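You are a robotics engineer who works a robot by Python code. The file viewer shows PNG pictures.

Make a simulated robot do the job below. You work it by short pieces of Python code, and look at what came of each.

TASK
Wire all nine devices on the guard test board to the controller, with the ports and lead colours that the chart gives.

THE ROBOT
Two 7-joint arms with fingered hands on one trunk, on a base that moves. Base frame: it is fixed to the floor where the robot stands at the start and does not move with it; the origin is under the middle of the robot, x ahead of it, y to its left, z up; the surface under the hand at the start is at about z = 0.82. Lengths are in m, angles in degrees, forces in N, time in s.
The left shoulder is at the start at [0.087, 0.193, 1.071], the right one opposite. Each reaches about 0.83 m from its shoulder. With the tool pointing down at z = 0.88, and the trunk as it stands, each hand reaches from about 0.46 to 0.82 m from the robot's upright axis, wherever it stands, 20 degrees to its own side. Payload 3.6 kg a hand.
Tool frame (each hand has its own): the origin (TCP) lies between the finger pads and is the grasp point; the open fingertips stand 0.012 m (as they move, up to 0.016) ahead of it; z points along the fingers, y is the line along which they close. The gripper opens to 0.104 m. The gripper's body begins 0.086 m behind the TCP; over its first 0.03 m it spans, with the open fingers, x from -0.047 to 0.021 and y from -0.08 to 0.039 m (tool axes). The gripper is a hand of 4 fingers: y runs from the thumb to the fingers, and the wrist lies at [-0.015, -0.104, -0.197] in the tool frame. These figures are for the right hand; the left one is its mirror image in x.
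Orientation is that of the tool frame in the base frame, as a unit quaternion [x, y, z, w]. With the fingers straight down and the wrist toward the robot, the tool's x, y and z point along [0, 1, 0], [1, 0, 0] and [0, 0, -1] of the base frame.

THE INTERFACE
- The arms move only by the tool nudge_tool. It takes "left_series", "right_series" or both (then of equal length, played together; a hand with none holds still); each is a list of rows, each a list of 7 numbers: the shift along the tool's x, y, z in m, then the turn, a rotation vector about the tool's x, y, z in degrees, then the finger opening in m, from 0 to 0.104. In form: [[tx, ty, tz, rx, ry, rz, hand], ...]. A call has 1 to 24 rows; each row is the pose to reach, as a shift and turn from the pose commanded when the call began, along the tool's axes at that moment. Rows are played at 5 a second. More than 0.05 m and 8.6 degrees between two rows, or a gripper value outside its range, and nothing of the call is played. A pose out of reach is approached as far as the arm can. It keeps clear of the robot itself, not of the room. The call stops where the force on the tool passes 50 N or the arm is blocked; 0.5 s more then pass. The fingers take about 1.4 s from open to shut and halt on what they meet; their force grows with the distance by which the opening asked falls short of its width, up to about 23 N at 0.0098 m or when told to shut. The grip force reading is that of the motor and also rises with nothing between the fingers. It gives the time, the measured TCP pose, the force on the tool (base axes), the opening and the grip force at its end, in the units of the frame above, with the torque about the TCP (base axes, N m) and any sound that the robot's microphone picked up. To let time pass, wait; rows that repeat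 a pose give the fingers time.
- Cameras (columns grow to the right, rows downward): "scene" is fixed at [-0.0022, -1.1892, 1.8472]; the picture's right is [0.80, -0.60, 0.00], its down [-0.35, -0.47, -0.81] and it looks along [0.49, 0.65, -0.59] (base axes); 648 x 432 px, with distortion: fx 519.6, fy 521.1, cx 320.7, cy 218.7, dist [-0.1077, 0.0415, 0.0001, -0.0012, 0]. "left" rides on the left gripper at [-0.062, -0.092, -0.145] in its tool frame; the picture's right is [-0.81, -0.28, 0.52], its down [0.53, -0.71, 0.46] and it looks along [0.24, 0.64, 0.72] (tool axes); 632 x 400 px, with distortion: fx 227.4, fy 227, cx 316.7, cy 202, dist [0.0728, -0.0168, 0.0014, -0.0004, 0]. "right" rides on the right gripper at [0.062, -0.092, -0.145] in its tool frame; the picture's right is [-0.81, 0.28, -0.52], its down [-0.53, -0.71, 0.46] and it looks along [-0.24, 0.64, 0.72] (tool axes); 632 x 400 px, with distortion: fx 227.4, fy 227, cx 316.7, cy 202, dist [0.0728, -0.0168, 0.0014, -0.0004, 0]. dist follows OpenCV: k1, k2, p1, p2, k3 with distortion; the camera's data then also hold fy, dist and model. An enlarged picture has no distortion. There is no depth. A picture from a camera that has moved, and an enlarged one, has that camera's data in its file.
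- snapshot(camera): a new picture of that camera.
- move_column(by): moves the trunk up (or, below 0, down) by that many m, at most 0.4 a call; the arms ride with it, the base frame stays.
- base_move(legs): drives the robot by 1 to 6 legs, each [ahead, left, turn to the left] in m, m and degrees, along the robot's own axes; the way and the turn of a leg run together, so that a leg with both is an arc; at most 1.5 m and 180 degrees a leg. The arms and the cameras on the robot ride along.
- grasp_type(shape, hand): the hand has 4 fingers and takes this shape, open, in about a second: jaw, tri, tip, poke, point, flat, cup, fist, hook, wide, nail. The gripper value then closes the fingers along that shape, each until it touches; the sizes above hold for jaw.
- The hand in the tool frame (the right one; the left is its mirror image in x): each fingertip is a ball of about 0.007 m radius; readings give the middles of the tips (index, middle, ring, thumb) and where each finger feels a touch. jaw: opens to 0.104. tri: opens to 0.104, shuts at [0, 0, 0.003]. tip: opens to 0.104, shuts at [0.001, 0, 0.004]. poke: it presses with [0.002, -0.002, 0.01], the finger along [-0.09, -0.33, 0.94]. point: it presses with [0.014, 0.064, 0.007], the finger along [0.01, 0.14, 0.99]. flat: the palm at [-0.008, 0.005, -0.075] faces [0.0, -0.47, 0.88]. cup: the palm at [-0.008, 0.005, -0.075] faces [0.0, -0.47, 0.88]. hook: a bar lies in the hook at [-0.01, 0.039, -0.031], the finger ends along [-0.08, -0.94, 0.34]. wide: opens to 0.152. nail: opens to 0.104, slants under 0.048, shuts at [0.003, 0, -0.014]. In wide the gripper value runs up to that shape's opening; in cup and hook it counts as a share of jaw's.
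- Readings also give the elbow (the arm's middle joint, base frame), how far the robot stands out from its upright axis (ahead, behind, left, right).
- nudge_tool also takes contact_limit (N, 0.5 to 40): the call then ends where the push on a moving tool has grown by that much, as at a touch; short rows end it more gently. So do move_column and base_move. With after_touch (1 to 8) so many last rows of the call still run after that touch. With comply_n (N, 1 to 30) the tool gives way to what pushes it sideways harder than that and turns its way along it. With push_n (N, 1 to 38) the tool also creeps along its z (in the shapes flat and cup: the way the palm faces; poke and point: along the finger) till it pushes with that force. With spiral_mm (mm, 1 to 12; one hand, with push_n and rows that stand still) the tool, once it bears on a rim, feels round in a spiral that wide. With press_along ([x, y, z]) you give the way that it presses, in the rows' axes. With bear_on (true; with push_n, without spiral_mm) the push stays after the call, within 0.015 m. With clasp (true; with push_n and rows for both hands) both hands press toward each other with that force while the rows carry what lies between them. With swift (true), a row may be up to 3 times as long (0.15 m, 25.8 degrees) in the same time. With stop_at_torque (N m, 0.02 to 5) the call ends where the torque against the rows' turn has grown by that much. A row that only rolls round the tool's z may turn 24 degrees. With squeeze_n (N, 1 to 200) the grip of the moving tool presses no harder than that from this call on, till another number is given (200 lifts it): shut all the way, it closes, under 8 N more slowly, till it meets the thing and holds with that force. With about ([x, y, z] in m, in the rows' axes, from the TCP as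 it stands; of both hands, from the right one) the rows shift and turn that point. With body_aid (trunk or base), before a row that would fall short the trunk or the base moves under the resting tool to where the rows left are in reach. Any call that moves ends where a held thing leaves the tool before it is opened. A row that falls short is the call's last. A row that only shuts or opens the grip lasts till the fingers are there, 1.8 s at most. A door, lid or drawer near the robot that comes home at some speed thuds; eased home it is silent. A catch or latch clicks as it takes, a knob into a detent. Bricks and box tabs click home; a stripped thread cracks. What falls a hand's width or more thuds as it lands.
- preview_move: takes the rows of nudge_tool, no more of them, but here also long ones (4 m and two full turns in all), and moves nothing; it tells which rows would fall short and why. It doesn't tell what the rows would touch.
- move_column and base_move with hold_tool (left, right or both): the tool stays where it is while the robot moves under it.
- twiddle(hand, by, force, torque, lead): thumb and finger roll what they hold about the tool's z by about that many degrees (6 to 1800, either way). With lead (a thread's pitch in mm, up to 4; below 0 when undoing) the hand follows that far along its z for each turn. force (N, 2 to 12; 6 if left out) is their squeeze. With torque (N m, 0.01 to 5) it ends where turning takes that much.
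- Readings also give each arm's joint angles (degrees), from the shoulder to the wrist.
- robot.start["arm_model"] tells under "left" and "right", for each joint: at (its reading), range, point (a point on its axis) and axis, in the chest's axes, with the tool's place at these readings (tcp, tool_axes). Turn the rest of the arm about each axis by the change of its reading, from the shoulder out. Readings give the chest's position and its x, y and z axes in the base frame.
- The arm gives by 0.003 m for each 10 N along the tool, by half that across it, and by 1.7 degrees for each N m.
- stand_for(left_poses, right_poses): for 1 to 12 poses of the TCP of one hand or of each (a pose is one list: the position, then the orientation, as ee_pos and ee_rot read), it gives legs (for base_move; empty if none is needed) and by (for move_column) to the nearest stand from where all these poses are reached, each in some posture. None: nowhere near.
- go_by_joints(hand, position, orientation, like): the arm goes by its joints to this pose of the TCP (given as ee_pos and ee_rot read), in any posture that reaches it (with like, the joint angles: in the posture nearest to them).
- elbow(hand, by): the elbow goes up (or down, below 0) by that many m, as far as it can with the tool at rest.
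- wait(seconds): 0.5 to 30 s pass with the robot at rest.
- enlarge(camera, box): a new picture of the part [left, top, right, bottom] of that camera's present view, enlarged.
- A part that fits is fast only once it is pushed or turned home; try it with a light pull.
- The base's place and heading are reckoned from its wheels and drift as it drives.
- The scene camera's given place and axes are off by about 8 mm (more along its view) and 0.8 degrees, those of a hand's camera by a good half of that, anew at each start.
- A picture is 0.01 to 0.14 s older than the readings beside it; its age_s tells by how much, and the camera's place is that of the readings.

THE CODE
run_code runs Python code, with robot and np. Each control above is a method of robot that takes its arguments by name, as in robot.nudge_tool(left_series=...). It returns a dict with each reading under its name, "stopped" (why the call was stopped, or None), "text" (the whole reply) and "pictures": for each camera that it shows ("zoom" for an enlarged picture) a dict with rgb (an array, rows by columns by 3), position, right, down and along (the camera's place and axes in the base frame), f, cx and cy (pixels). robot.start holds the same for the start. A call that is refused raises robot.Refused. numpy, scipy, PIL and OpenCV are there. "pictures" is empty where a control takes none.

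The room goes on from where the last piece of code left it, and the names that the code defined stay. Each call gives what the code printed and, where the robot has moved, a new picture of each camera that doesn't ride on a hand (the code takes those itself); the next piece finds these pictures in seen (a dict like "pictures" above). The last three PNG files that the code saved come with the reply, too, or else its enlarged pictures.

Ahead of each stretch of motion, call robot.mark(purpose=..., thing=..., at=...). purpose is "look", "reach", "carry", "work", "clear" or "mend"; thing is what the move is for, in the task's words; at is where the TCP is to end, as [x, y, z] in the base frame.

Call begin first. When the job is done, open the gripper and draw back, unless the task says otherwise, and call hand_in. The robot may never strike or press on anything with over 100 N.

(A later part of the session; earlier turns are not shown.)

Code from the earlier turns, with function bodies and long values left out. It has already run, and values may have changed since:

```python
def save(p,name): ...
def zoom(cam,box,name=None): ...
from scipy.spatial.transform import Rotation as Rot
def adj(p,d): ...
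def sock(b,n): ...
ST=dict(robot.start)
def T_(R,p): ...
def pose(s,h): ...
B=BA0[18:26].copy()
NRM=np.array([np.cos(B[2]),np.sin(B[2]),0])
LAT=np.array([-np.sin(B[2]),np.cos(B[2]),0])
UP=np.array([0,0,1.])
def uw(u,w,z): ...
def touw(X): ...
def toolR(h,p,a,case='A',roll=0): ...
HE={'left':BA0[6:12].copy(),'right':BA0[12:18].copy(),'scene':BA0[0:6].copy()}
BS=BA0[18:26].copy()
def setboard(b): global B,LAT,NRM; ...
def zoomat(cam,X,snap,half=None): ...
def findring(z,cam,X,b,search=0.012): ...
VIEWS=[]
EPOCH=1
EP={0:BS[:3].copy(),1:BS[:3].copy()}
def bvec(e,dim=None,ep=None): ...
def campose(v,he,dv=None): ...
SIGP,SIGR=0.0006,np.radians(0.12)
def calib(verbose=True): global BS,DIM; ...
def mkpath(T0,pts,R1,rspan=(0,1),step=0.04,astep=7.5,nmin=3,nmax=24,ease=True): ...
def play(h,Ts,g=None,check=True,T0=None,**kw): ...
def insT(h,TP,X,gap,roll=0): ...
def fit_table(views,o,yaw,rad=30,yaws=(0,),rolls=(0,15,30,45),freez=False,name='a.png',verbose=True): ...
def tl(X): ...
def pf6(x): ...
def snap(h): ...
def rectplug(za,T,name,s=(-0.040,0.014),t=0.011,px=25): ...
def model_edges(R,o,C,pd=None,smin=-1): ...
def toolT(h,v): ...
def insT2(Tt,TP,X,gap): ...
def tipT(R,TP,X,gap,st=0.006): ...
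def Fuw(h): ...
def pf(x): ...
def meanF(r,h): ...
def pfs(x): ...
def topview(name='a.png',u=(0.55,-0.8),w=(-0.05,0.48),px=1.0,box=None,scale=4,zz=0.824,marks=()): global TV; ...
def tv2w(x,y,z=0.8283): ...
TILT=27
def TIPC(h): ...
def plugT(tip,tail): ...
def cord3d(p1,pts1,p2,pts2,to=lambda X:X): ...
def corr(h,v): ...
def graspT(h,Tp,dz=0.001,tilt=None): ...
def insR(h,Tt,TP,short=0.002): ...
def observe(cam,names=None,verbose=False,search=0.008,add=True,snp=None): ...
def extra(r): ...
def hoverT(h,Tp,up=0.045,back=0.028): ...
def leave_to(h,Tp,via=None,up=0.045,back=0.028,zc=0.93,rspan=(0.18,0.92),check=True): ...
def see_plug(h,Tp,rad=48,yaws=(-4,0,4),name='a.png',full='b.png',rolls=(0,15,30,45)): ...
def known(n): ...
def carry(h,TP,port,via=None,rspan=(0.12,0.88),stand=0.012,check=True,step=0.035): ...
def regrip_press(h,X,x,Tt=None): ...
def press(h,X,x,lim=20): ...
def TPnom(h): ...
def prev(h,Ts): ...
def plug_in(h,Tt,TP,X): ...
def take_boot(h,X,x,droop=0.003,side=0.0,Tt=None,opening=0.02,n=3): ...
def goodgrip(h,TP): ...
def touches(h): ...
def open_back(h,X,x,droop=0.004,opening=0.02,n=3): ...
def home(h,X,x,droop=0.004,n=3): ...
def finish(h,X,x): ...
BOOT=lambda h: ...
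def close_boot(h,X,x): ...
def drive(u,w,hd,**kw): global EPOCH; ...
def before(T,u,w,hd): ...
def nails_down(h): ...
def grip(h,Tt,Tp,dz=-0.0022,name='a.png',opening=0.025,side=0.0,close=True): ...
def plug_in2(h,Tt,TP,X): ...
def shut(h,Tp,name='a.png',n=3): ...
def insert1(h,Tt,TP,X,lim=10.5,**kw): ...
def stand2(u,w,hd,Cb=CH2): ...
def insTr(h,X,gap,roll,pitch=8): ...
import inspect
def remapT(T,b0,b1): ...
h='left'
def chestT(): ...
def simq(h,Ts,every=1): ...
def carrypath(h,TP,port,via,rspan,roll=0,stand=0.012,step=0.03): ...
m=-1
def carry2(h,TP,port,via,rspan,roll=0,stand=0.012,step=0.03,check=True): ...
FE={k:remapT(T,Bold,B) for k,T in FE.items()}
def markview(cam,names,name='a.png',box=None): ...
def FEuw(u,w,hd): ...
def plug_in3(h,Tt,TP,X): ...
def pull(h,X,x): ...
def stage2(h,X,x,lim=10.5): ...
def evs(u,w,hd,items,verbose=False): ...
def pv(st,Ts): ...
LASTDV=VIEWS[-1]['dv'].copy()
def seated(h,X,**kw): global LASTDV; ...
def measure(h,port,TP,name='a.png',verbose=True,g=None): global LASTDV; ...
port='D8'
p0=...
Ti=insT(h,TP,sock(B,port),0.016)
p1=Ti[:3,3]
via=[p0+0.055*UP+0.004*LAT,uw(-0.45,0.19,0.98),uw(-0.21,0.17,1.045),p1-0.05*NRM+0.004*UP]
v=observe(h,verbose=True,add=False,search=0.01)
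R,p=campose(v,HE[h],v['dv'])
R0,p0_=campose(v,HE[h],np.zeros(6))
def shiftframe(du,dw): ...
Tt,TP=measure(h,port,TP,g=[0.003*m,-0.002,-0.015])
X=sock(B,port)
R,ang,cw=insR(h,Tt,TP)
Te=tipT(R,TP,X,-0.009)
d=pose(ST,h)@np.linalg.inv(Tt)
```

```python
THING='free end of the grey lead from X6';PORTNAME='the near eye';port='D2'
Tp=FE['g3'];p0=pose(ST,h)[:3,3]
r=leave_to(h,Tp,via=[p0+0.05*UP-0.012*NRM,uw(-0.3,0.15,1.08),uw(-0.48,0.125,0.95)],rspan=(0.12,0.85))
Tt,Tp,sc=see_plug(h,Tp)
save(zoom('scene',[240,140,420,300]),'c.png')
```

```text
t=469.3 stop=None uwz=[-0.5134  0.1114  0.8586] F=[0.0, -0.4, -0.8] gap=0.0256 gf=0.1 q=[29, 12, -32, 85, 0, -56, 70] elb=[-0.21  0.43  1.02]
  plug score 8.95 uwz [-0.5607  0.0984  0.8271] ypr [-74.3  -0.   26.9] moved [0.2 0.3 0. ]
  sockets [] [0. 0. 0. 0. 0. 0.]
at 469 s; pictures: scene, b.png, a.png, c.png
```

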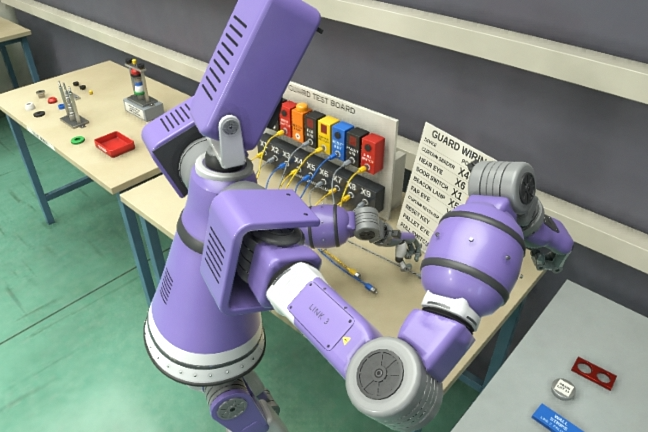

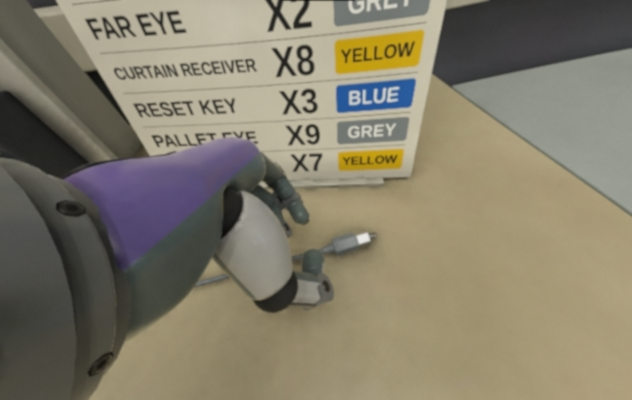

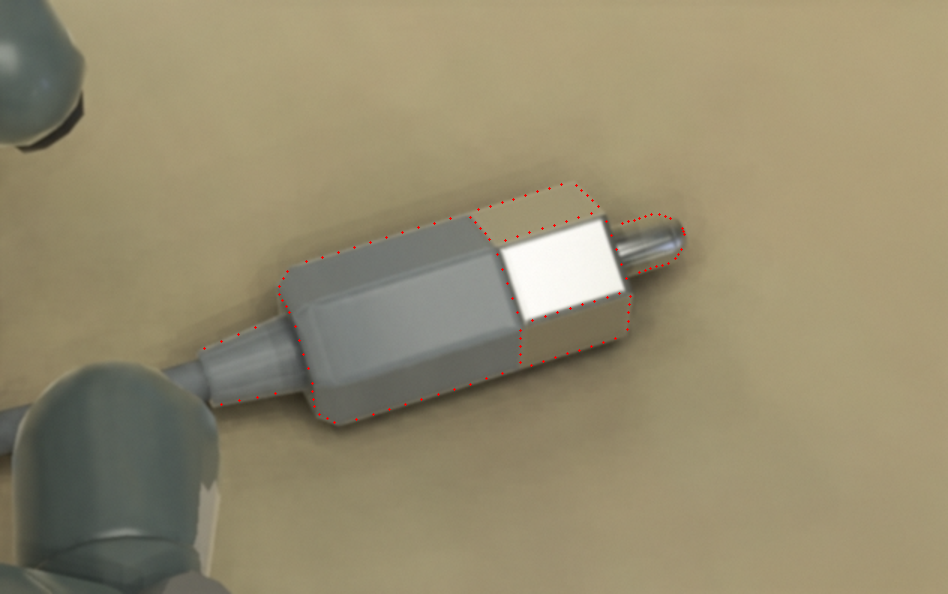

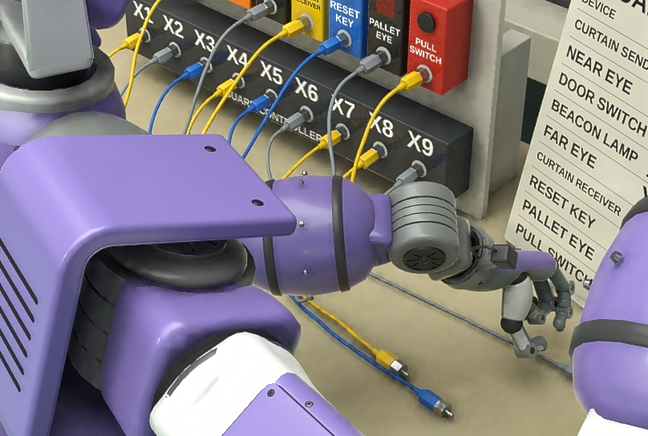

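```python
TP,sc=grip(h,Tt,Tp,dz=-0.0003)
print(touches(h),Fuw(h),ST['left_fingertips']); 
if TP is not None: print(goodgrip(h,TP))
save(zoom('scene',[240,140,420,300]),'c.png')
```

```text
t=470.9 stop=None uwz=[-0.5392  0.0981  0.8151] F=[-1.3, -0.8, 4.0] gap=0.0249 gf=0.0 q=[34, 8, -37, 68, -2, -45, 74] elb=[-0.24  0.41  1.03]
   > left_touch: [[0.0034, 0.0189, -0.0084], -, -, [0.002, -0.0226, -0.0069]]
t=472.0 stop=None uwz=[-0.5392  0.0982  0.813 ] F=[-1.2, -0.3, 2.3] gap=0.0122 gf=11.6 q=[34, 8, -37, 68, -2, -45, 74] elb=[-0.24  0.41  1.03]
   > left_touch: [[-0.0039, 0.007, -0.016], -, -, [-0.0018, -0.0112, -0.0127]]
  F [-0.1  1.2  2.3]
  score 5.40 (7.95,2.55) front [-26.   -3.3  -3.6] ypr [-0.3 -0.8 40.3] grip pt [ -3.   -3.1 -15.7]
  score 1.86 (5.54,3.68) front [-24.8   1.   -2.2] ypr [ 5.7 -3.4  0.1] grip pt [ -2.5  -1.6 -15.2]
  score 0.89 (4.82,3.93) front [-26.4  -7.9  -3.4] ypr [-4.4  4.6  5.8] grip pt [ -2.4  -6.  -13.3]
[[-0.0039, 0.007, -0.016], None, None, [-0.0018, -0.0112, -0.0127]] [-0.1  1.2  2.3] [[-0.0032, 0.0109, -0.0143], [0.0087, -0.004, -0.0505], [0.0249, -0.0067, -0.0574], [-0.0032, -0.0157, -0.015]]
True
at 472 s; pictures: scene, a.png, c.png
```

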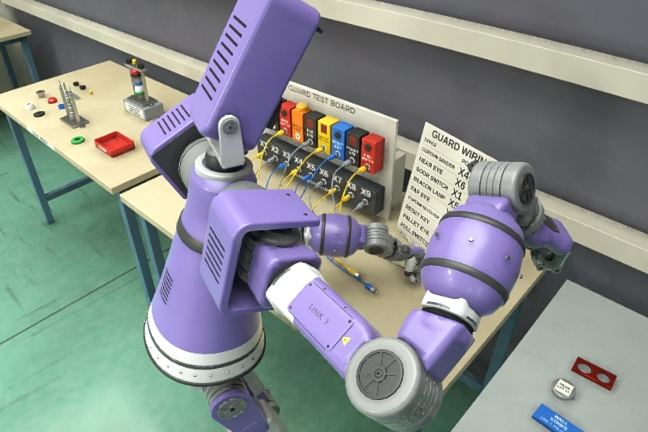

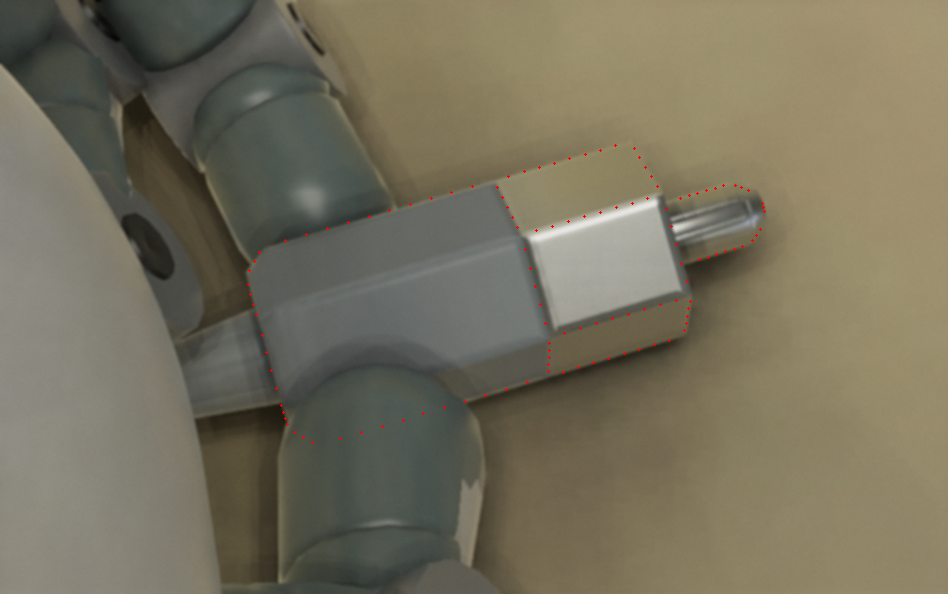

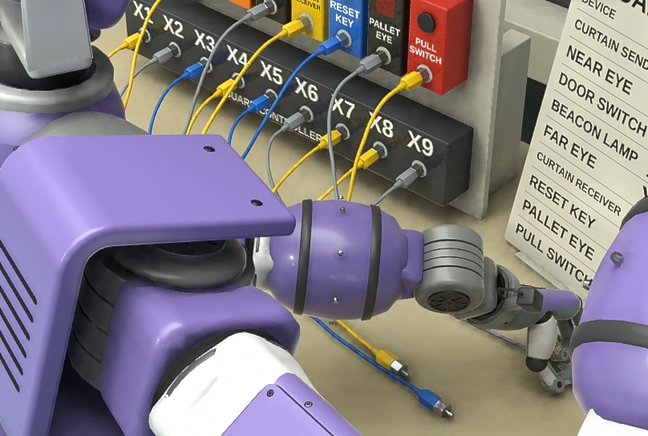

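```python
def hdR(hd,tilt=TILT): return toolR(h,Rot.from_euler('z',hd,degrees=True).apply(NRM),tilt)
T0=pose(ST,h);p0=T0[:3,3]
pts=[p0+0.05*UP-0.006*NRM,uw(-0.5,0.24,0.89),uw(-0.39,0.345,0.89),uw(-0.15,0.36,0.89),uw(0.02,0.335,0.905)]
Ts=mkpath(T0,pts,hdR(-75),rspan=(0.5,1.0),step=0.036)
print(len(Ts));prev(h,Ts);simq(h,Ts,3)
for T in Ts: 
    p=touw(T[:3,3]);print(p,round(np.hypot(p[0]+0.06,p[1]),3))
```

```text
23
  preview: every row is in reach
0 [ 34  10 -38  72  -1 -48  75] 0.0 33
3 [ 24  16 -39 100  -4 -64  78] 0.0 39
6 [  8  23 -39 121 -10 -69  81] 0.0 23
9 [-11  36 -33 134 -14 -63  86] 0.0 10
12 [-34  52 -16 138 -16 -48  99] 0.0 6
15 [-61  50  13 134 -10 -27  99] 0.0 5
18 [-65  40  33 124  47 -14  43] 24.4 1
21 [-45  21  52 110  82 -48  -7] 0.0 21
22 [-39  18  57 108  80 -55  -9] 0.0 27
[-0.5387  0.1017  0.828 ] 0.489
[-0.5349  0.1175  0.8519] 0.489
[-0.5271  0.1459  0.8691] 0.489
[-0.5179  0.1778  0.8776] 0.491
[-0.5056  0.2094  0.8831] 0.492
[-0.4892  0.2393  0.887 ] 0.491
[-0.4689  0.2669  0.8893] 0.488
[-0.4455  0.292   0.89  ] 0.484
[-0.4184  0.313   0.89  ] 0.476
[-0.3878  0.3285  0.89  ] 0.464
[-0.3552  0.3394  0.89  ] 0.45
[-0.3216  0.3467  0.89  ] 0.434
[-0.2876  0.3511  0.89  ] 0.418
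[-0.2533  0.3534  0.8901] 0.403
[-0.219   0.3542  0.8906] 0.388
[-0.1847  0.3539  0.8917] 0.375
[-0.1504  0.3526  0.8931] 0.364
[-0.1161  0.3504  0.8949] 0.355
[-0.082   0.3475  0.8971] 0.348
[-0.0479  0.3439  0.8995] 0.344
[-0.0139  0.3397  0.9021] 0.343
[0.0098 0.3365 0.9041] 0.344
[0.02  0.335 0.905] 0.344
at 472 s; pictures: scene
```

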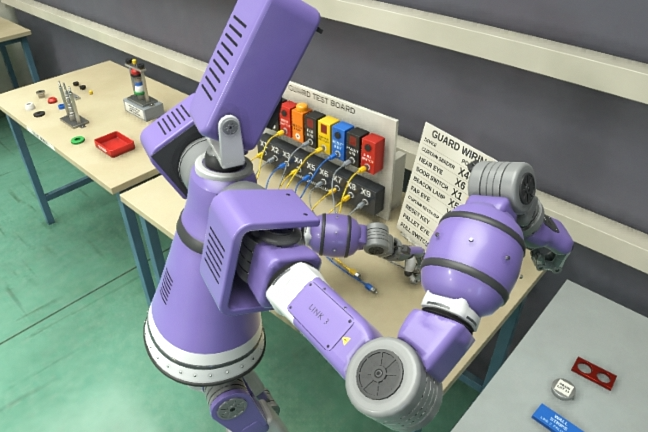

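```python
pts=[p0+0.05*UP-0.006*NRM,uw(-0.5,0.24,0.885),uw(-0.40,0.335,0.885),uw(-0.17,0.32,0.88),uw(0.03,0.305,0.90)]
Ts=mkpath(T0,pts,hdR(-70),rspan=(0.55,1.0),step=0.036)
Ti=insT(h,TP,sock(B,port),0.014);p1=Ti[:3,3]
Ts2=mkpath(Ts[-1],[uw(0.15,0.27,0.96),uw(0.18,0.15,1.015),p1],Ti[:3,:3],rspan=(0,0.85),step=0.03)
print(len(Ts),len(Ts2));prev(h,Ts);prev(h,Ts[1::2]+Ts2[1::2][-10:]+[insT(h,TP,sock(B,port),-0.009)]);simq(h,Ts+Ts2,3)
```

```text
23 15
  preview: every row is in reach
  preview: every row is in reach
0 [ 34  10 -38  72  -1 -48  75] 0.0 33
3 [ 23  16 -39 100  -4 -64  79] 0.0 39
6 [  7  23 -39 120 -11 -68  82] 0.0 24
9 [-11  37 -31 133 -13 -61  86] 0.0 11
12 [-31  53 -14 135 -11 -45  97] 0.0 9
15 [-55  53  13 130  -3 -28  96] 0.0 11
18 [-65  47  31 120  28 -14  70] 3.8 1
21 [-52  32  45 107  81 -33   6] 0.0 14
24 [-34  22  58 104  71 -55   4] 0.0 32
27 [-23  23  66 103  52 -62  23] 0.0 41
30 [-11  29  62 102  28 -70  48] 0.0 42
33 [  7  37  47  91   6 -77  71] 0.0 38
36 [ 25  42  34  72  -3 -74  77] 0.0 41
37 [ 28  42  33  70  -4 -73  77] 0.0 42
at 472 s; pictures: scene
```

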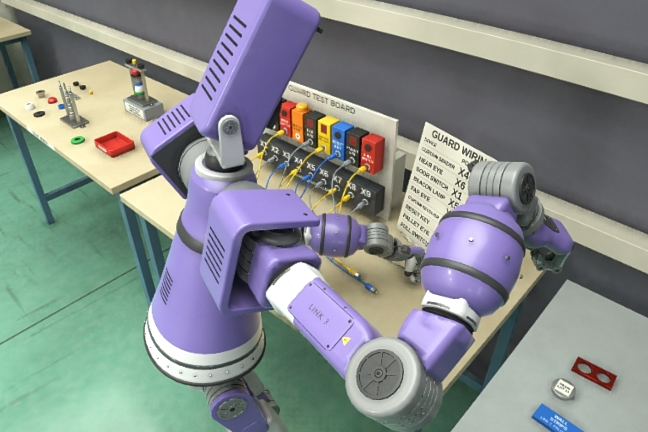

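```python
robot.mark(purpose='carry',thing=THING+' to '+PORTNAME,at=[float(v) for v in p1+0.02*NRM])
r=play(h,Ts,0.0)
print(touches(h),Fuw(h));save(snap(h),'b.png');save(zoom('scene',[240,140,420,300]),'c.png')
```

```text
t=477.2 stop=None uwz=[0.0306 0.3057 0.9034] F=[-0.8, -0.3, 0.5] gap=0.0098 gf=5.5 q=[-65, 43, 42, 106, 92, -18, 6] elb=[0.06 0.68 1.22]
   > left_touch: [[-0.0045, 0.0067, -0.0153], -, -, [-0.0016, -0.0089, -0.0136]]
[[-0.0045, 0.0067, -0.0153], None, None, [-0.0016, -0.0089, -0.0136]] [-0.2  0.8  0.5]
at 477 s; pictures: scene, b.png, c.png
```

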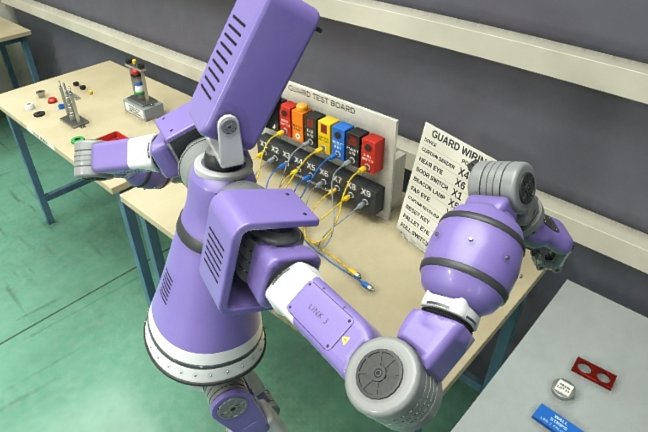

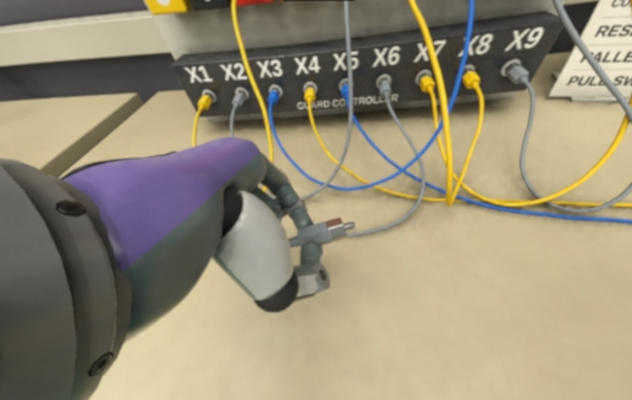

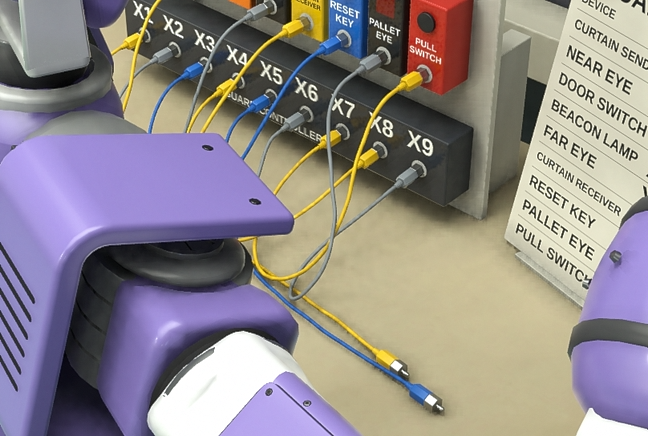

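```python
X=carry2(h,TP,port,[uw(0.15,0.27,0.96),uw(0.18,0.15,1.015)],(0,0.85),stand=0.015,step=0.03)
print(touches(h),Fuw(h))
save(snap(h),'b.png')
Tt,TP=measure(h,port,TP,g=[0.003*m,-0.002,-0.015])
```

```text
t=480.7 stop=None uwz=[0.1841 0.0438 1.0095] F=[0.3, -0.5, -0.4] gap=0.0091 gf=5.1 q=[17, 59, 13, 69, 17, -71, 97] elb=[0.02 0.43 1.16]
   > left_touch: [[-0.0035, 0.0061, -0.0148], -, -, [-0.0031, -0.0085, -0.0143]]
[[-0.0035, 0.0061, -0.0148], None, None, [-0.0031, -0.0085, -0.0143]] [-0.5 -0.2 -0.4]
  score 3.95 (8.47,4.52) front [-26.9  -3.5  -4.1] ypr [-1.5  4.7 -6.6] grip pt [ -2.8  -2.8 -14. ]
  score 3.54 (8.29,4.75) front [-27.1  -4.3  -5.2] ypr [-1.1  4.4 -7.6] grip pt [ -3.1  -3.8 -15.2]
  score 3.49 (7.84,4.35) front [-25.5  -0.9  -1.6] ypr [ 0.9  1.4 -0.6] grip pt [ -2.   -1.3 -12.8]
 sockets ['D1', 'D2'] dv [ 0.98 -1.61  0.96  0.04  0.25  0.03] cost 5.3
 tip-socket uwz mm [ 0.47 10.51 -0.15] axis lat,up deg [-1.8  5.1]
at 481 s; pictures: scene, b.png, a.png
```

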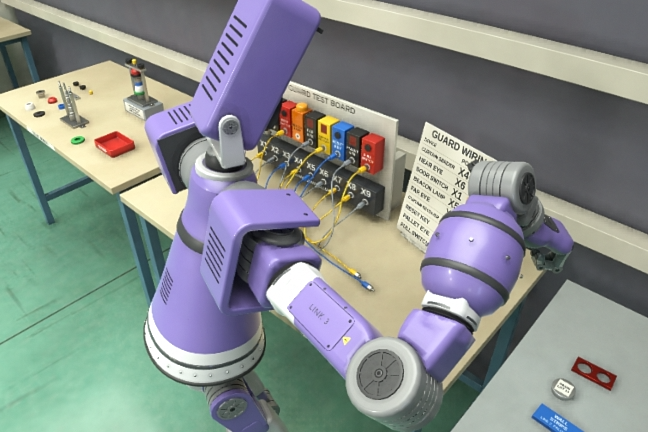

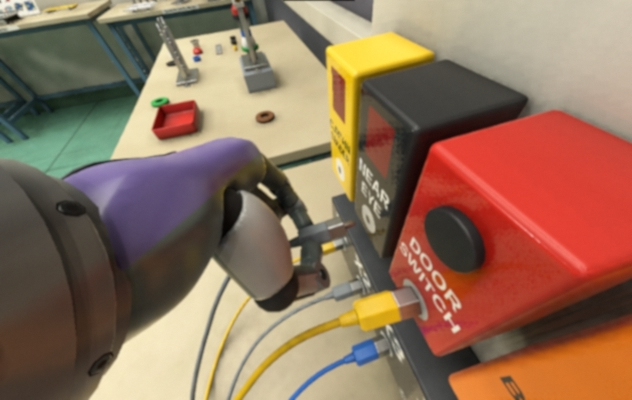

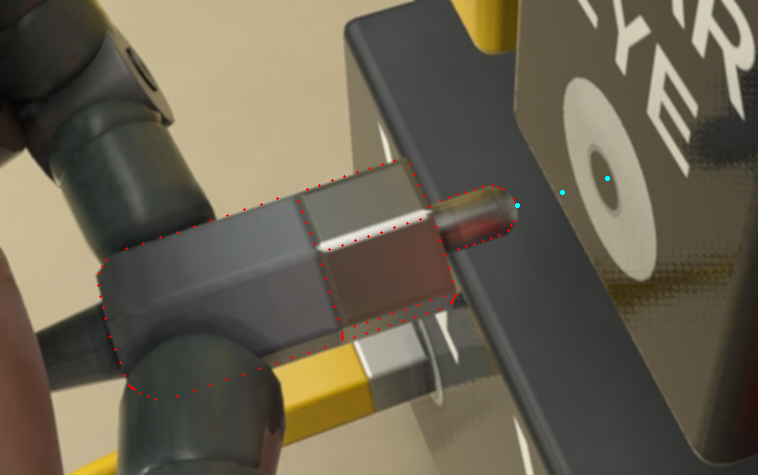

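```python
x,ok=plug_in(h,Tt,TP,X);print(ok)
```

```text
t=483.5 stop=stopped in row 10 (left hand): the force on the tool changed by as much as was asked; the commanded pose now lies on the row's line, as far along as the tool got uwz=[0.1829 0.0275 1.0102] F=[-4.2, -0.6, -1.6] gap=0.0097 gf=20.5 q=[33, 58, 3, 59, 14, -74, 93] elb=[0.01 0.39 1.17]
   > left_touch: [[-0.003, 0.0065, -0.0127], -, -, [-0.0021, -0.0078, -0.0127]]
   > stopped in row 10 (left hand): the force on the tool changed by as much as was asked; the commanded pose now lies on the row's line, as far along as the tool got
  lean 0.0 F [ 0.1  4.2 -1.6]
 seat: score 2.7 gap 3.92 mm, offs [-0. -0.], yaw/pitch/roll [-3.3  3.4 -7.8] []
t=485.0 stop=None uwz=[0.1779 0.0452 1.0096] F=[0.3, -1.3, 0.0] gap=0.0207 gf=0.1 q=[19, 59, 11, 69, 17, -73, 96] elb=[0.03 0.43 1.16]
 seat: score 3.4 gap 4.64 mm, offs [-0.1 -0.1], yaw/pitch/roll [ 1.5  1.7 -8.2] ['D1', 'D2']
  boot from tips uwz [1.3 0.5 0.1]
t=486.7 stop=None uwz=[0.1789 0.0469 1.0091] F=[-2.0, -0.1, 0.5] gap=0.0021 gf=11.7 q=[19, 59, 12, 69, 17, -73, 96] elb=[0.03 0.43 1.16]
   > left_touch: [[-0.0064, 0.0017, -0.0142], -, -, [-0.005, -0.0049, -0.0154]]
  F [0.2 2.  0.5]
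 seat: score 3.2 gap 4.89 mm, offs [-0.2 -0.1], yaw/pitch/roll [ 4.5  0.7 -8.9] ['D1', 'D2']
  boot off axis -4.0 -0.6 boot in tool [ -5.7  -3.6 -16.1]
t=488.9 stop=stopped in row 9 (left hand): the force on the tool changed by as much as was asked; the commanded pose now lies on the row's line, as far along as the tool got uwz=[0.1846 0.0383 1.0092] F=[-8.7, -1.1, 0.1] gap=0.0031 gf=12.0 q=[22, 59, 10, 65, 16, -72, 95] elb=[0.02 0.42 1.16]
   > left_touch: [[-0.0065, 0.0019, -0.014], -, -, [-0.0027, -0.0052, -0.016]]
   > heard: snap
   > stopped in row 9 (left hand): the force on the tool changed by as much as was asked; the commanded pose now lies on the row's line, as far along as the tool got
  F [0.4 8.8 0.1] moved 8.6
 seat: score 1.6 gap 0.59 mm, offs [-0.1 -0.1], yaw/pitch/roll [-2.3  0.8 -8.7] ['D1']
t=490.0 stop=None uwz=[0.1825 0.043  1.0091] F=[4.0, 3.0, 0.7] gap=0.0 gf=22.9 q=[20, 59, 11, 68, 17, -72, 95] elb=[0.02 0.42 1.16]
   > left_touch: [[-0.0048, -0.0011, -0.0145], -, -, [-0.0054, -0.0061, -0.0153]]
  pull [ 2.3 -4.5  0.7]
 seat: score 1.3 gap 0.75 mm, offs [-0.1 -0.1], yaw/pitch/roll [  2.8   1.  -11.7] ['D1', 'D2']
True
at 490 s; pictures: scene, b.png, a.png, c.png
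```

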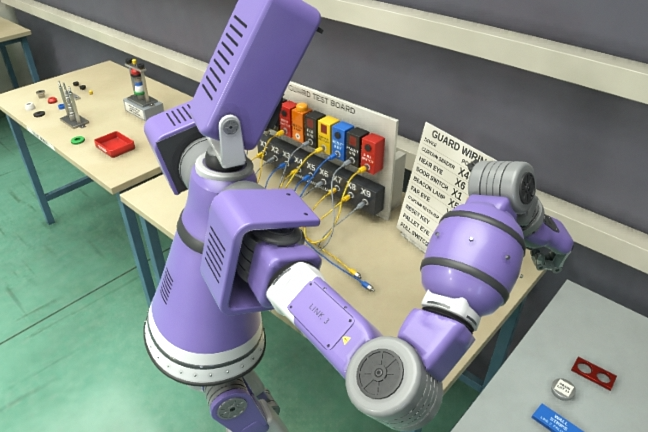

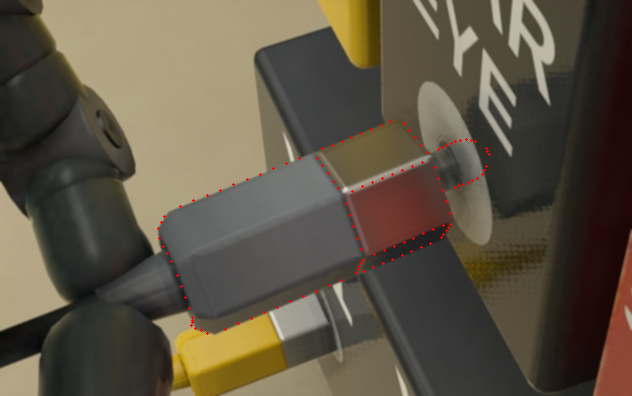

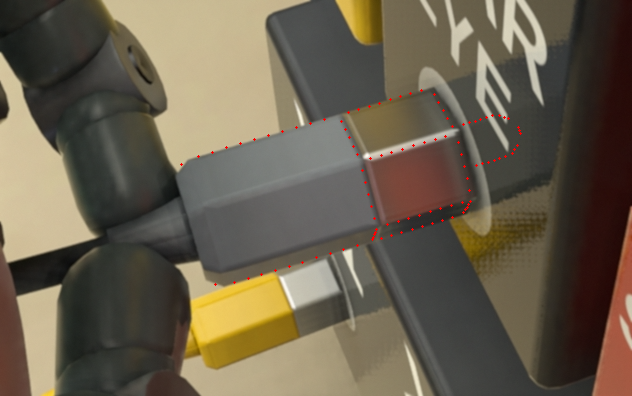

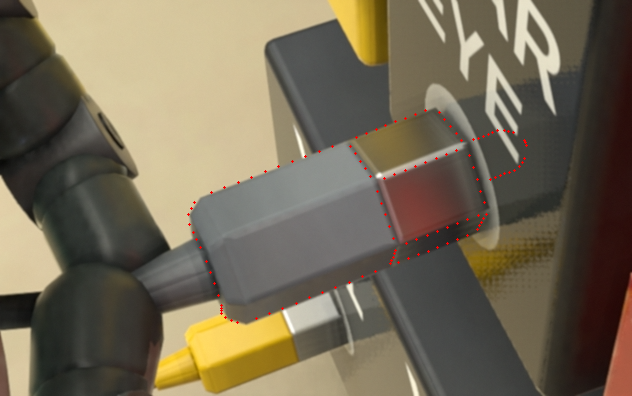

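```python
z=zoom('scene',[310,240,418,312]);za=adj(z,HE['scene']);save(z,'c.png')
for n in ('b2','y4'):
    T=remapT(FE[n],B,BS);o=T[:3,3].copy();o[2]=0.8275
    T2,sc=fit_table([za],o,np.arctan2(T[1,0],T[0,0]),rad=70,yaws=(-8,-4,0,4,8),rolls=(30,),name={'y4':'a.png','b2':'b.png'}.get(n),verbose=False)
    T2=remapT(T2,BS,B);print(n,sc,touw(FE[n][:3,3]),touw(T2[:3,3]),np.degrees(np.arctan2(T2[:3,0]@LAT,T2[:3,0]@NRM)));FE[n+'_s']=T2
```

```text
b2 9.268438821187253 [-0.4729  0.2391  0.8271] [-0.4616  0.2411  0.8275] -95.14709754574923
y4 8.70300405116871 [-0.4009  0.2217  0.8271] [-0.4025  0.2248  0.8275] -96.6295030175326
at 490 s; pictures: c.png, b.png, a.png
```

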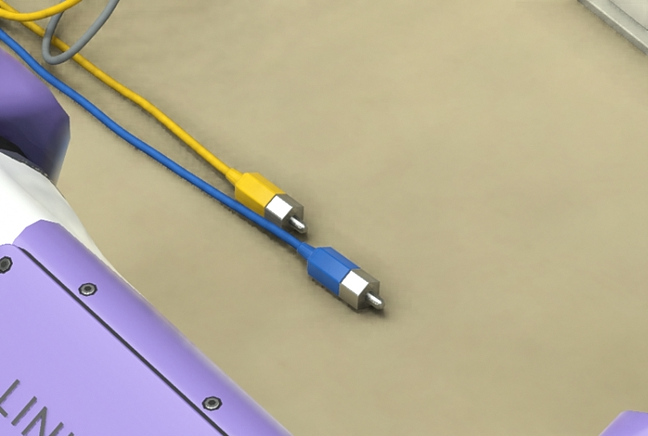

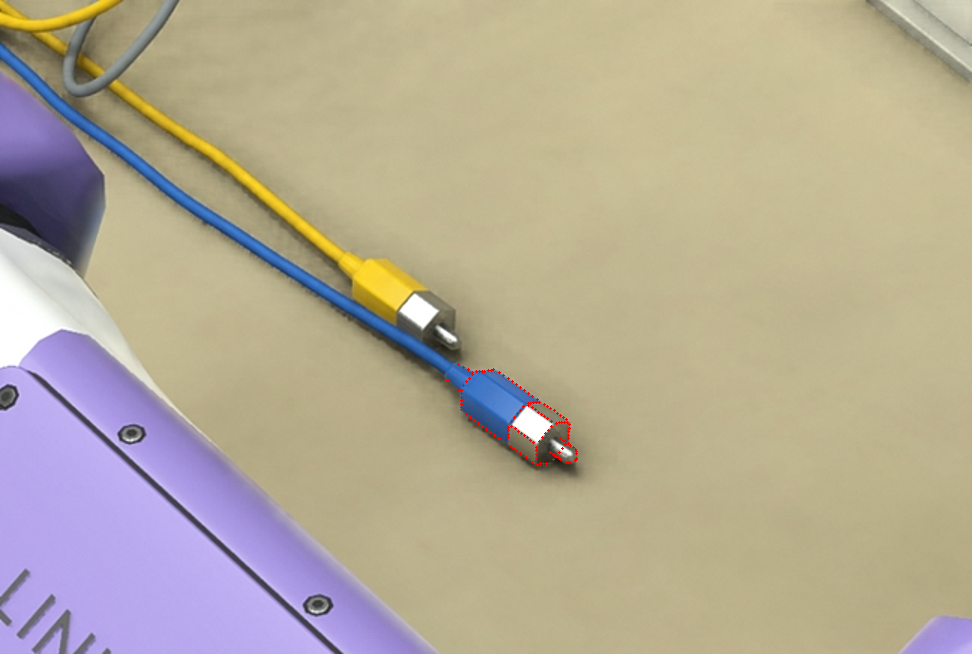

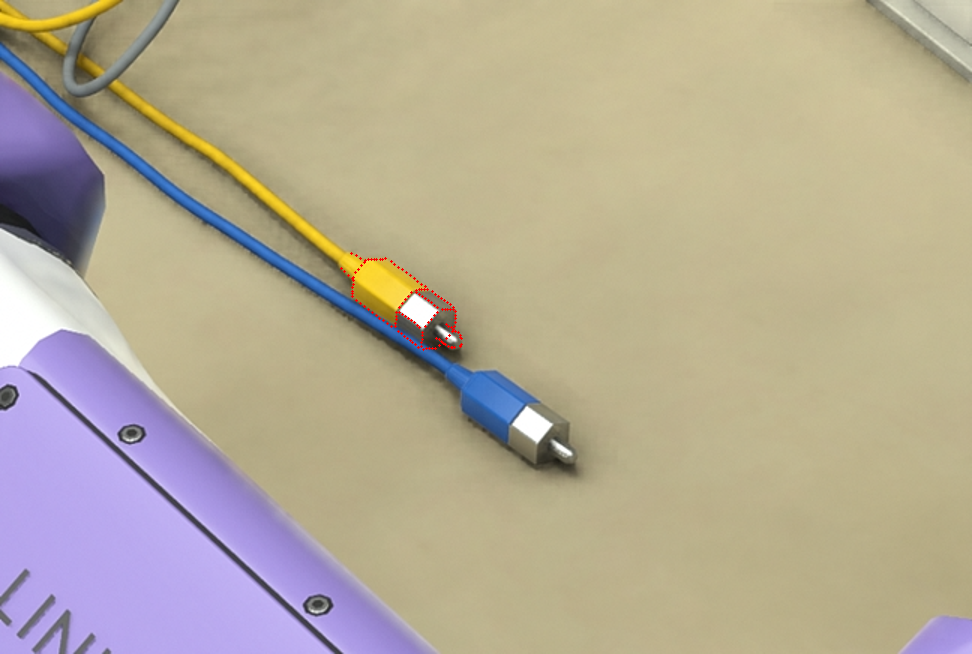

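```python
THING='free end of the blue lead from X5';PORTNAME='the beacon lamp';port='D4'
TILT=20
FE['b2']=FEuw(-0.4605,0.239,-95.2)
Tp=FE['b2'];p0=pose(ST,h)[:3,3]
T0=pose(ST,h);Th=hoverT(h,Tp)
via=[p0+0.05*UP-0.012*NRM,uw(0.05,0.16,1.075),uw(-0.25,0.21,1.03),uw(-0.39,0.235,0.93)]
Ts=[T0]+mkpath(T0,via+[Th[:3,3]],Th[:3,:3],rspan=(0.12,0.9),step=0.04,nmax=23)
print(len(Ts),max(np.linalg.norm(a[:3,3]-b[:3,3]) for a,b in zip(Ts,Ts[1:])))
if prev(h,Ts):
    r=leave_to(h,Tp,via=via,rspan=(0.12,0.9))
    Tt,Tp,sc=see_plug(h,Tp)
```

```text
22 0.03882679919201498
  preview: every row is in reach
t=496.3 stop=None uwz=[-0.4113  0.2413  0.8586] F=[-0.1, 0.2, 0.3] gap=0.0256 gf=0.0 q=[8, 33, -34, 116, 4, -60, 66] elb=[-0.08  0.5   1.03]
  plug score 9.28 uwz [-0.4614  0.2382  0.8271] ypr [-85.3  -0.   25.1] moved [ 1.  -0.7 -0. ]
  sockets [] [0. 0. 0. 0. 0. 0.]
at 496 s; pictures: scene, b.png, a.png
```

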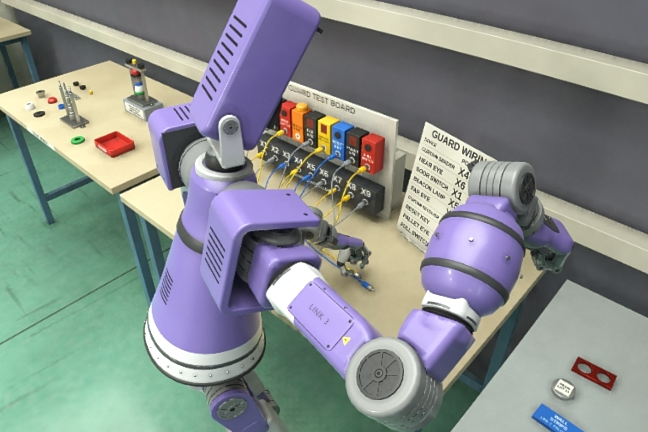

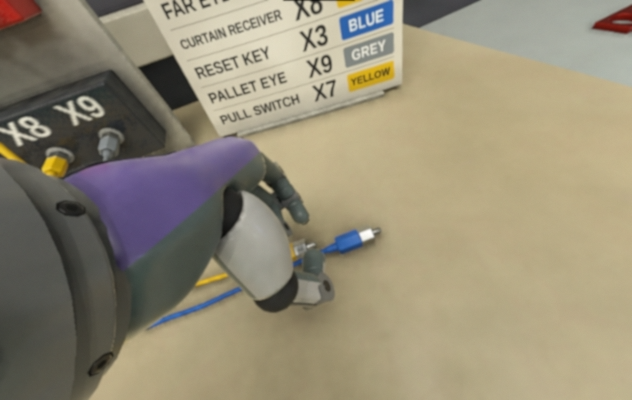

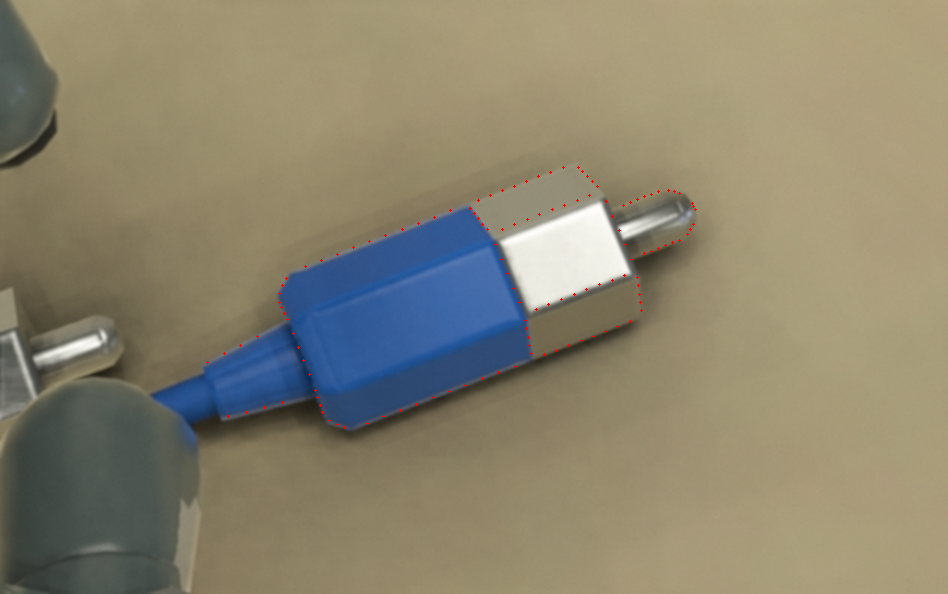

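```python
Tg=graspT(h,Tp,0)
Tp_s=T_(Tp[:3,:3],Tp[:3,3]-0.005*Tg[:3,1]+0.001*Tp[:3,0])
res=grip(h,Tt,Tp_s,dz=-0.0008,opening=0.031,close=False)
print(res,touches(h),Fuw(h),ST['left_fingertips'])
tc=touches(h)
if nails_down(h) and tc[2] is None:
    TP,sc=shut(h,Tp_s);print(goodgrip(h,TP),touches(h))
else: save(zoomat(h,Tp[:3,3]-0.03*Tp[:3,0],snap(h),80),'a.png')
```

```text
t=498.0 stop=None uwz=[-0.4365  0.2385  0.8179] F=[0.9, 1.1, 11.7] gap=0.0306 gf=0.0 q=[9, 26, -36, 107, -2, -55, 66] elb=[-0.11  0.5   1.02]
   > left_touch: [-, -, [0.0322, 0.0199, -0.0301], -]
NAILS NOT ON TABLE
(None, 0) [None, None, [0.0322, 0.0199, -0.0301], None] [ 0.9 -1.1 11.7] [[-0.0015, 0.0228, -0.0136], [0.0087, -0.0032, -0.0465], [0.0253, -0.0069, -0.0556], [-0.0013, -0.0233, -0.0149]]
at 498 s; pictures: scene, a.png
```

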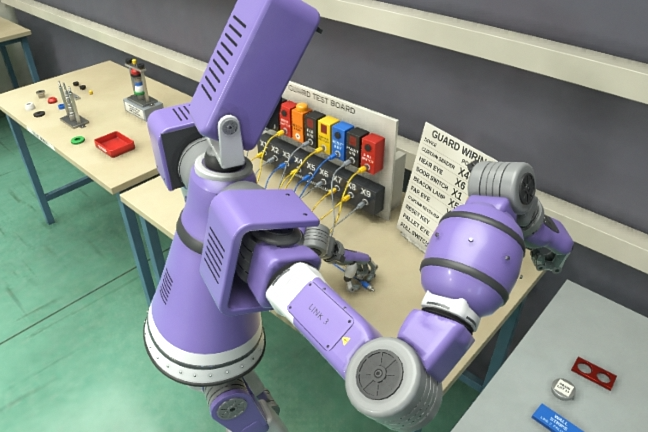

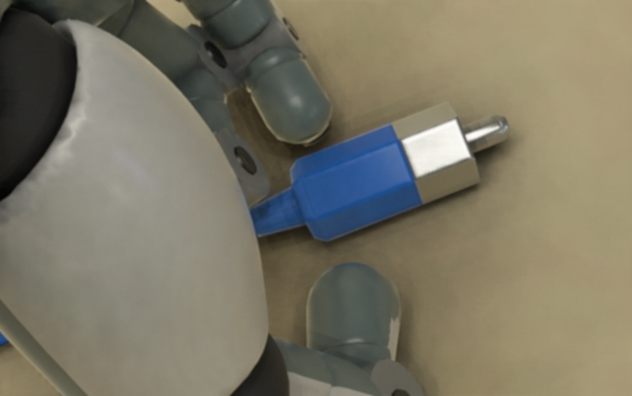

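```python
Tcmd=graspT(h,Tp_s,-0.0008,20)
Tp_s2=T_(Tp[:3,:3],Tp[:3,3]-0.003*Tg[:3,1])
robot.mark(purpose='mend',thing='grip on '+THING,at=[float(v) for v in graspT(h,Tp_s2,-0.0005,10.5)[:3,3]])
Ts=[graspT(h,Tp_s,0.002,16),graspT(h,Tp_s2,0.001,12),graspT(h,Tp_s2,-0.0005,10.5)]
r=play(h,Ts,0.026,T0=Tcmd)
if not nails_down(h) and Fuw(h)[2]<4.5:
    T0=pose(ST,h);r=play(h,[T0]*2,0.026,check=False,push_n=5,press_along=[float(v) for v in T0[:3,:3].T@-UP])
tc=touches(h);print(tc,Fuw(h))
TILT=10.5
if nails_down(h) and tc[2] is None:
    TP,sc=shut(h,Tp_s2);print(goodgrip(h,TP),touches(h),ST['left_fingertips'])
else: save(zoomat(h,Tp[:3,3]-0.03*Tp[:3,0],snap(h),80),'a.png')
```

```text
t=499.0 stop=None uwz=[-0.4332  0.2392  0.8137] F=[-0.1, -0.6, 0.2] gap=0.0255 gf=0.2 q=[13, 24, -39, 106, -6, -65, 65] elb=[-0.13  0.49  1.02]
   > left_touch: [-, -, -, [0.0022, -0.0234, -0.0064]]
[None, None, None, [0.0022, -0.0234, -0.0064]] [-0.6  0.2  0.2]
t=501.1 stop=None uwz=[-0.4323  0.2394  0.8131] F=[0.1, 1.1, 3.0] gap=0.0098 gf=12.1 q=[13, 24, -39, 106, -6, -65, 65] elb=[-0.13  0.49  1.02]
   > left_touch: [[-0.0034, 0.0064, -0.0144], -, -, [-0.0018, -0.0089, -0.0138]]
  F [ 1.1 -0.3  3. ]
  score 5.19 (8.60,3.41) front [-30.7  -1.8 -10.8] ypr [-0.2 -2.  -6.3] grip pt [ -5.3  -1.7 -16.4]
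  score 4.99 (8.78,3.79) front [-30.9  -2.5 -11.6] ypr [ 0.5 -1.7 50. ] grip pt [ -5.5  -2.7 -17.1]
  score 3.06 (6.93,3.87) front [-29.4   1.4  -8. ] ypr [ 2.6 -3.9  2. ] grip pt [ -4.3   0.2 -14.4]
True [[-0.0034, 0.0064, -0.0144], None, None, [-0.0018, -0.0089, -0.0138]] [[-0.0026, 0.0108, -0.0142], [0.0081, -0.0023, -0.0574], [0.0253, -0.0058, -0.0661], [-0.0029, -0.0142, -0.0157]]
at 501 s; pictures: scene, a.png
```

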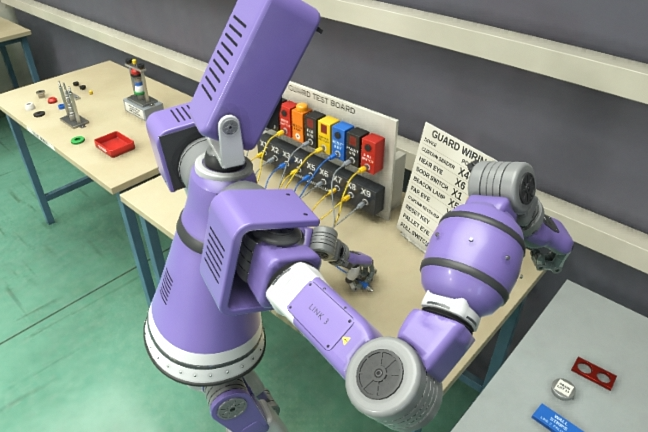

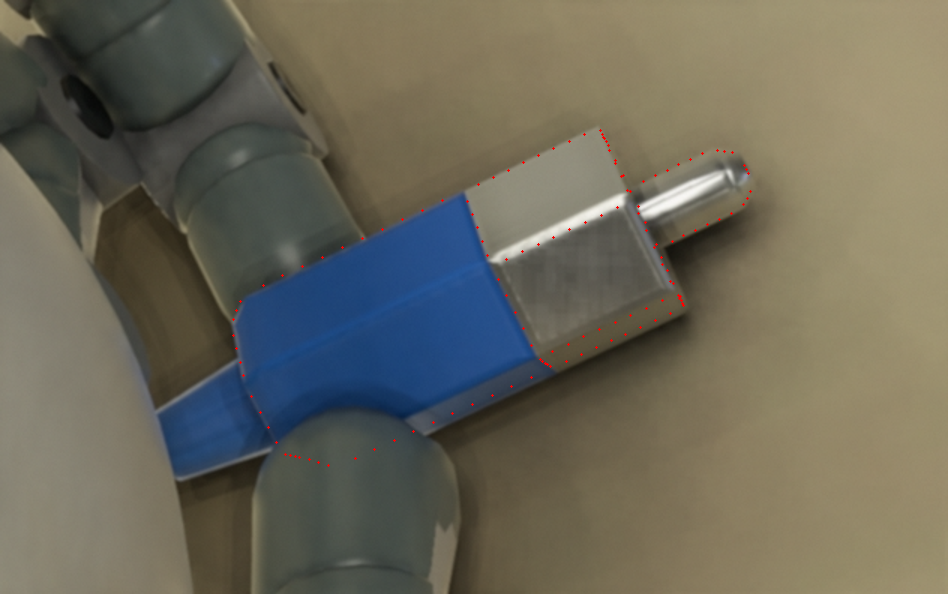

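```python
p0=pose(ST,h)[:3,3];Ti=insT(h,TP,sock(B,port),0.032);p1=Ti[:3,3]
via=[p0+0.05*UP-0.012*NRM,uw(-0.39,0.33,0.885),uw(-0.17,0.325,0.885),uw(0.02,0.31,0.91),uw(0.06,0.18,1.015)]
Ts,X,Ti=carrypath(h,TP,port,via,(0.42,0.93),0,stand=0.032,step=0.04)
print(len(Ts),max(np.linalg.norm(a[:3,3]-b[:3,3]) for a,b in zip(Ts,Ts[1:])),max(np.degrees(np.linalg.norm(Rot.from_matrix(a[:3,:3].T@b[:3,:3]).as_rotvec())) for a,b in zip(Ts,Ts[1:])))
prev(h,Ts)
for T in Ts: print(touw(T[:3,3]))
for g in (0.032,-0.005):
    Ti=insT(h,TP,X,g);print('tilt',np.degrees(np.arcsin(Ti[:3,2]@NRM)),'tcp',touw(Ti[:3,3]),'cam',touw((Ti@np.r_[-0.062,-0.092,-0.145,1])[:3]))
```

```text
24 0.04189426866573471 7.331701041657223
  preview: every row is in reach
[-0.4315  0.2451  0.831 ]
[-0.4244  0.2643  0.8597]
[-0.4064  0.2978  0.876 ]
[-0.3712  0.3186  0.882 ]
[-0.3301  0.3261  0.8843]
[-0.2882  0.3276  0.885 ]
[-0.2464  0.3266  0.8853]
[-0.2045  0.3251  0.8865]
[-0.1627  0.3232  0.8888]
[-0.1245  0.321   0.8919]
[-0.0924  0.3188  0.8953]
[-0.0636  0.3164  0.8992]
[-0.0373  0.3115  0.9048]
[-0.0136  0.3035  0.9128]
[0.0068 0.2919 0.9233]
[0.023  0.2768 0.9363]
[0.0346 0.2588 0.9512]
[0.0419 0.2386 0.9675]
[0.0477 0.2149 0.9824]
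[0.0529 0.1867 0.9948]
[0.0573 0.1519 1.0043]
[0.0603 0.1105 1.0094]
[0.0614 0.0812 1.0099]
[0.0617 0.0687 1.0095]
tilt 12.504149989751074 tcp [0.0617 0.0687 1.0095] cam [-0.0302  0.0391  1.1645]
tilt 12.504149989751074 tcp [0.0617 0.0317 1.0095] cam [-0.0302  0.0021  1.1645]
at 501 s; pictures: scene
```

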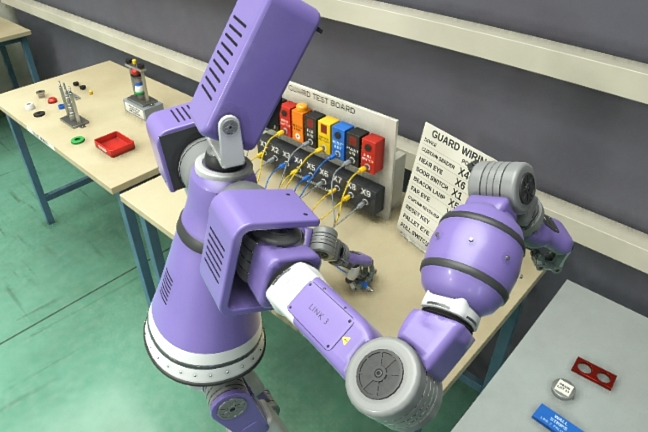

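```python
X=carry2(h,TP,port,via,(0.42,0.93),stand=0.032,step=0.04)
print(touches(h),Fuw(h))
save(snap(h),'b.png')
Tt,TP=measure(h,port,TP,g=[-0.0055,-0.002,-0.015])
```

```text
t=506.4 stop=None uwz=[0.0599 0.0682 1.0102] F=[-0.7, 0.3, 0.2] gap=0.009 gf=11.8 q=[28, 62, -9, 84, 22, -98, 106] elb=[0.02 0.4  1.17]
   > left_touch: [[-0.0035, 0.0069, -0.0147], -, -, [-0.0035, -0.0081, -0.0142]]
[[-0.0035, 0.0069, -0.0147], None, None, [-0.0035, -0.0081, -0.0142]] [0.4 0.6 0.2]
  score 5.20 (8.93,3.73) front [-30.9  -2.6 -11.2] ypr [-0.8 -0.  52. ] grip pt [ -5.4  -2.3 -15.9]
  score 5.17 (9.02,3.85) front [-30.8  -2.1 -10.4] ypr [ 0.3 -1.5 51.5] grip pt [ -5.4  -2.2 -15.8]
  score 3.44 (8.08,4.65) front [-30.5  -1.1  -9.5] ypr [-2.5 -1.1 -1. ] grip pt [ -5.1   0.  -14.7]
 sockets ['D1', 'D4'] dv [ 0.09 -1.26  0.2   0.07  0.07  0.05] cost 1.8
 tip-socket uwz mm [-0.79 30.66  1.  ] axis lat,up deg [-0.4  1.6]
at 506 s; pictures: scene, b.png, a.png
```

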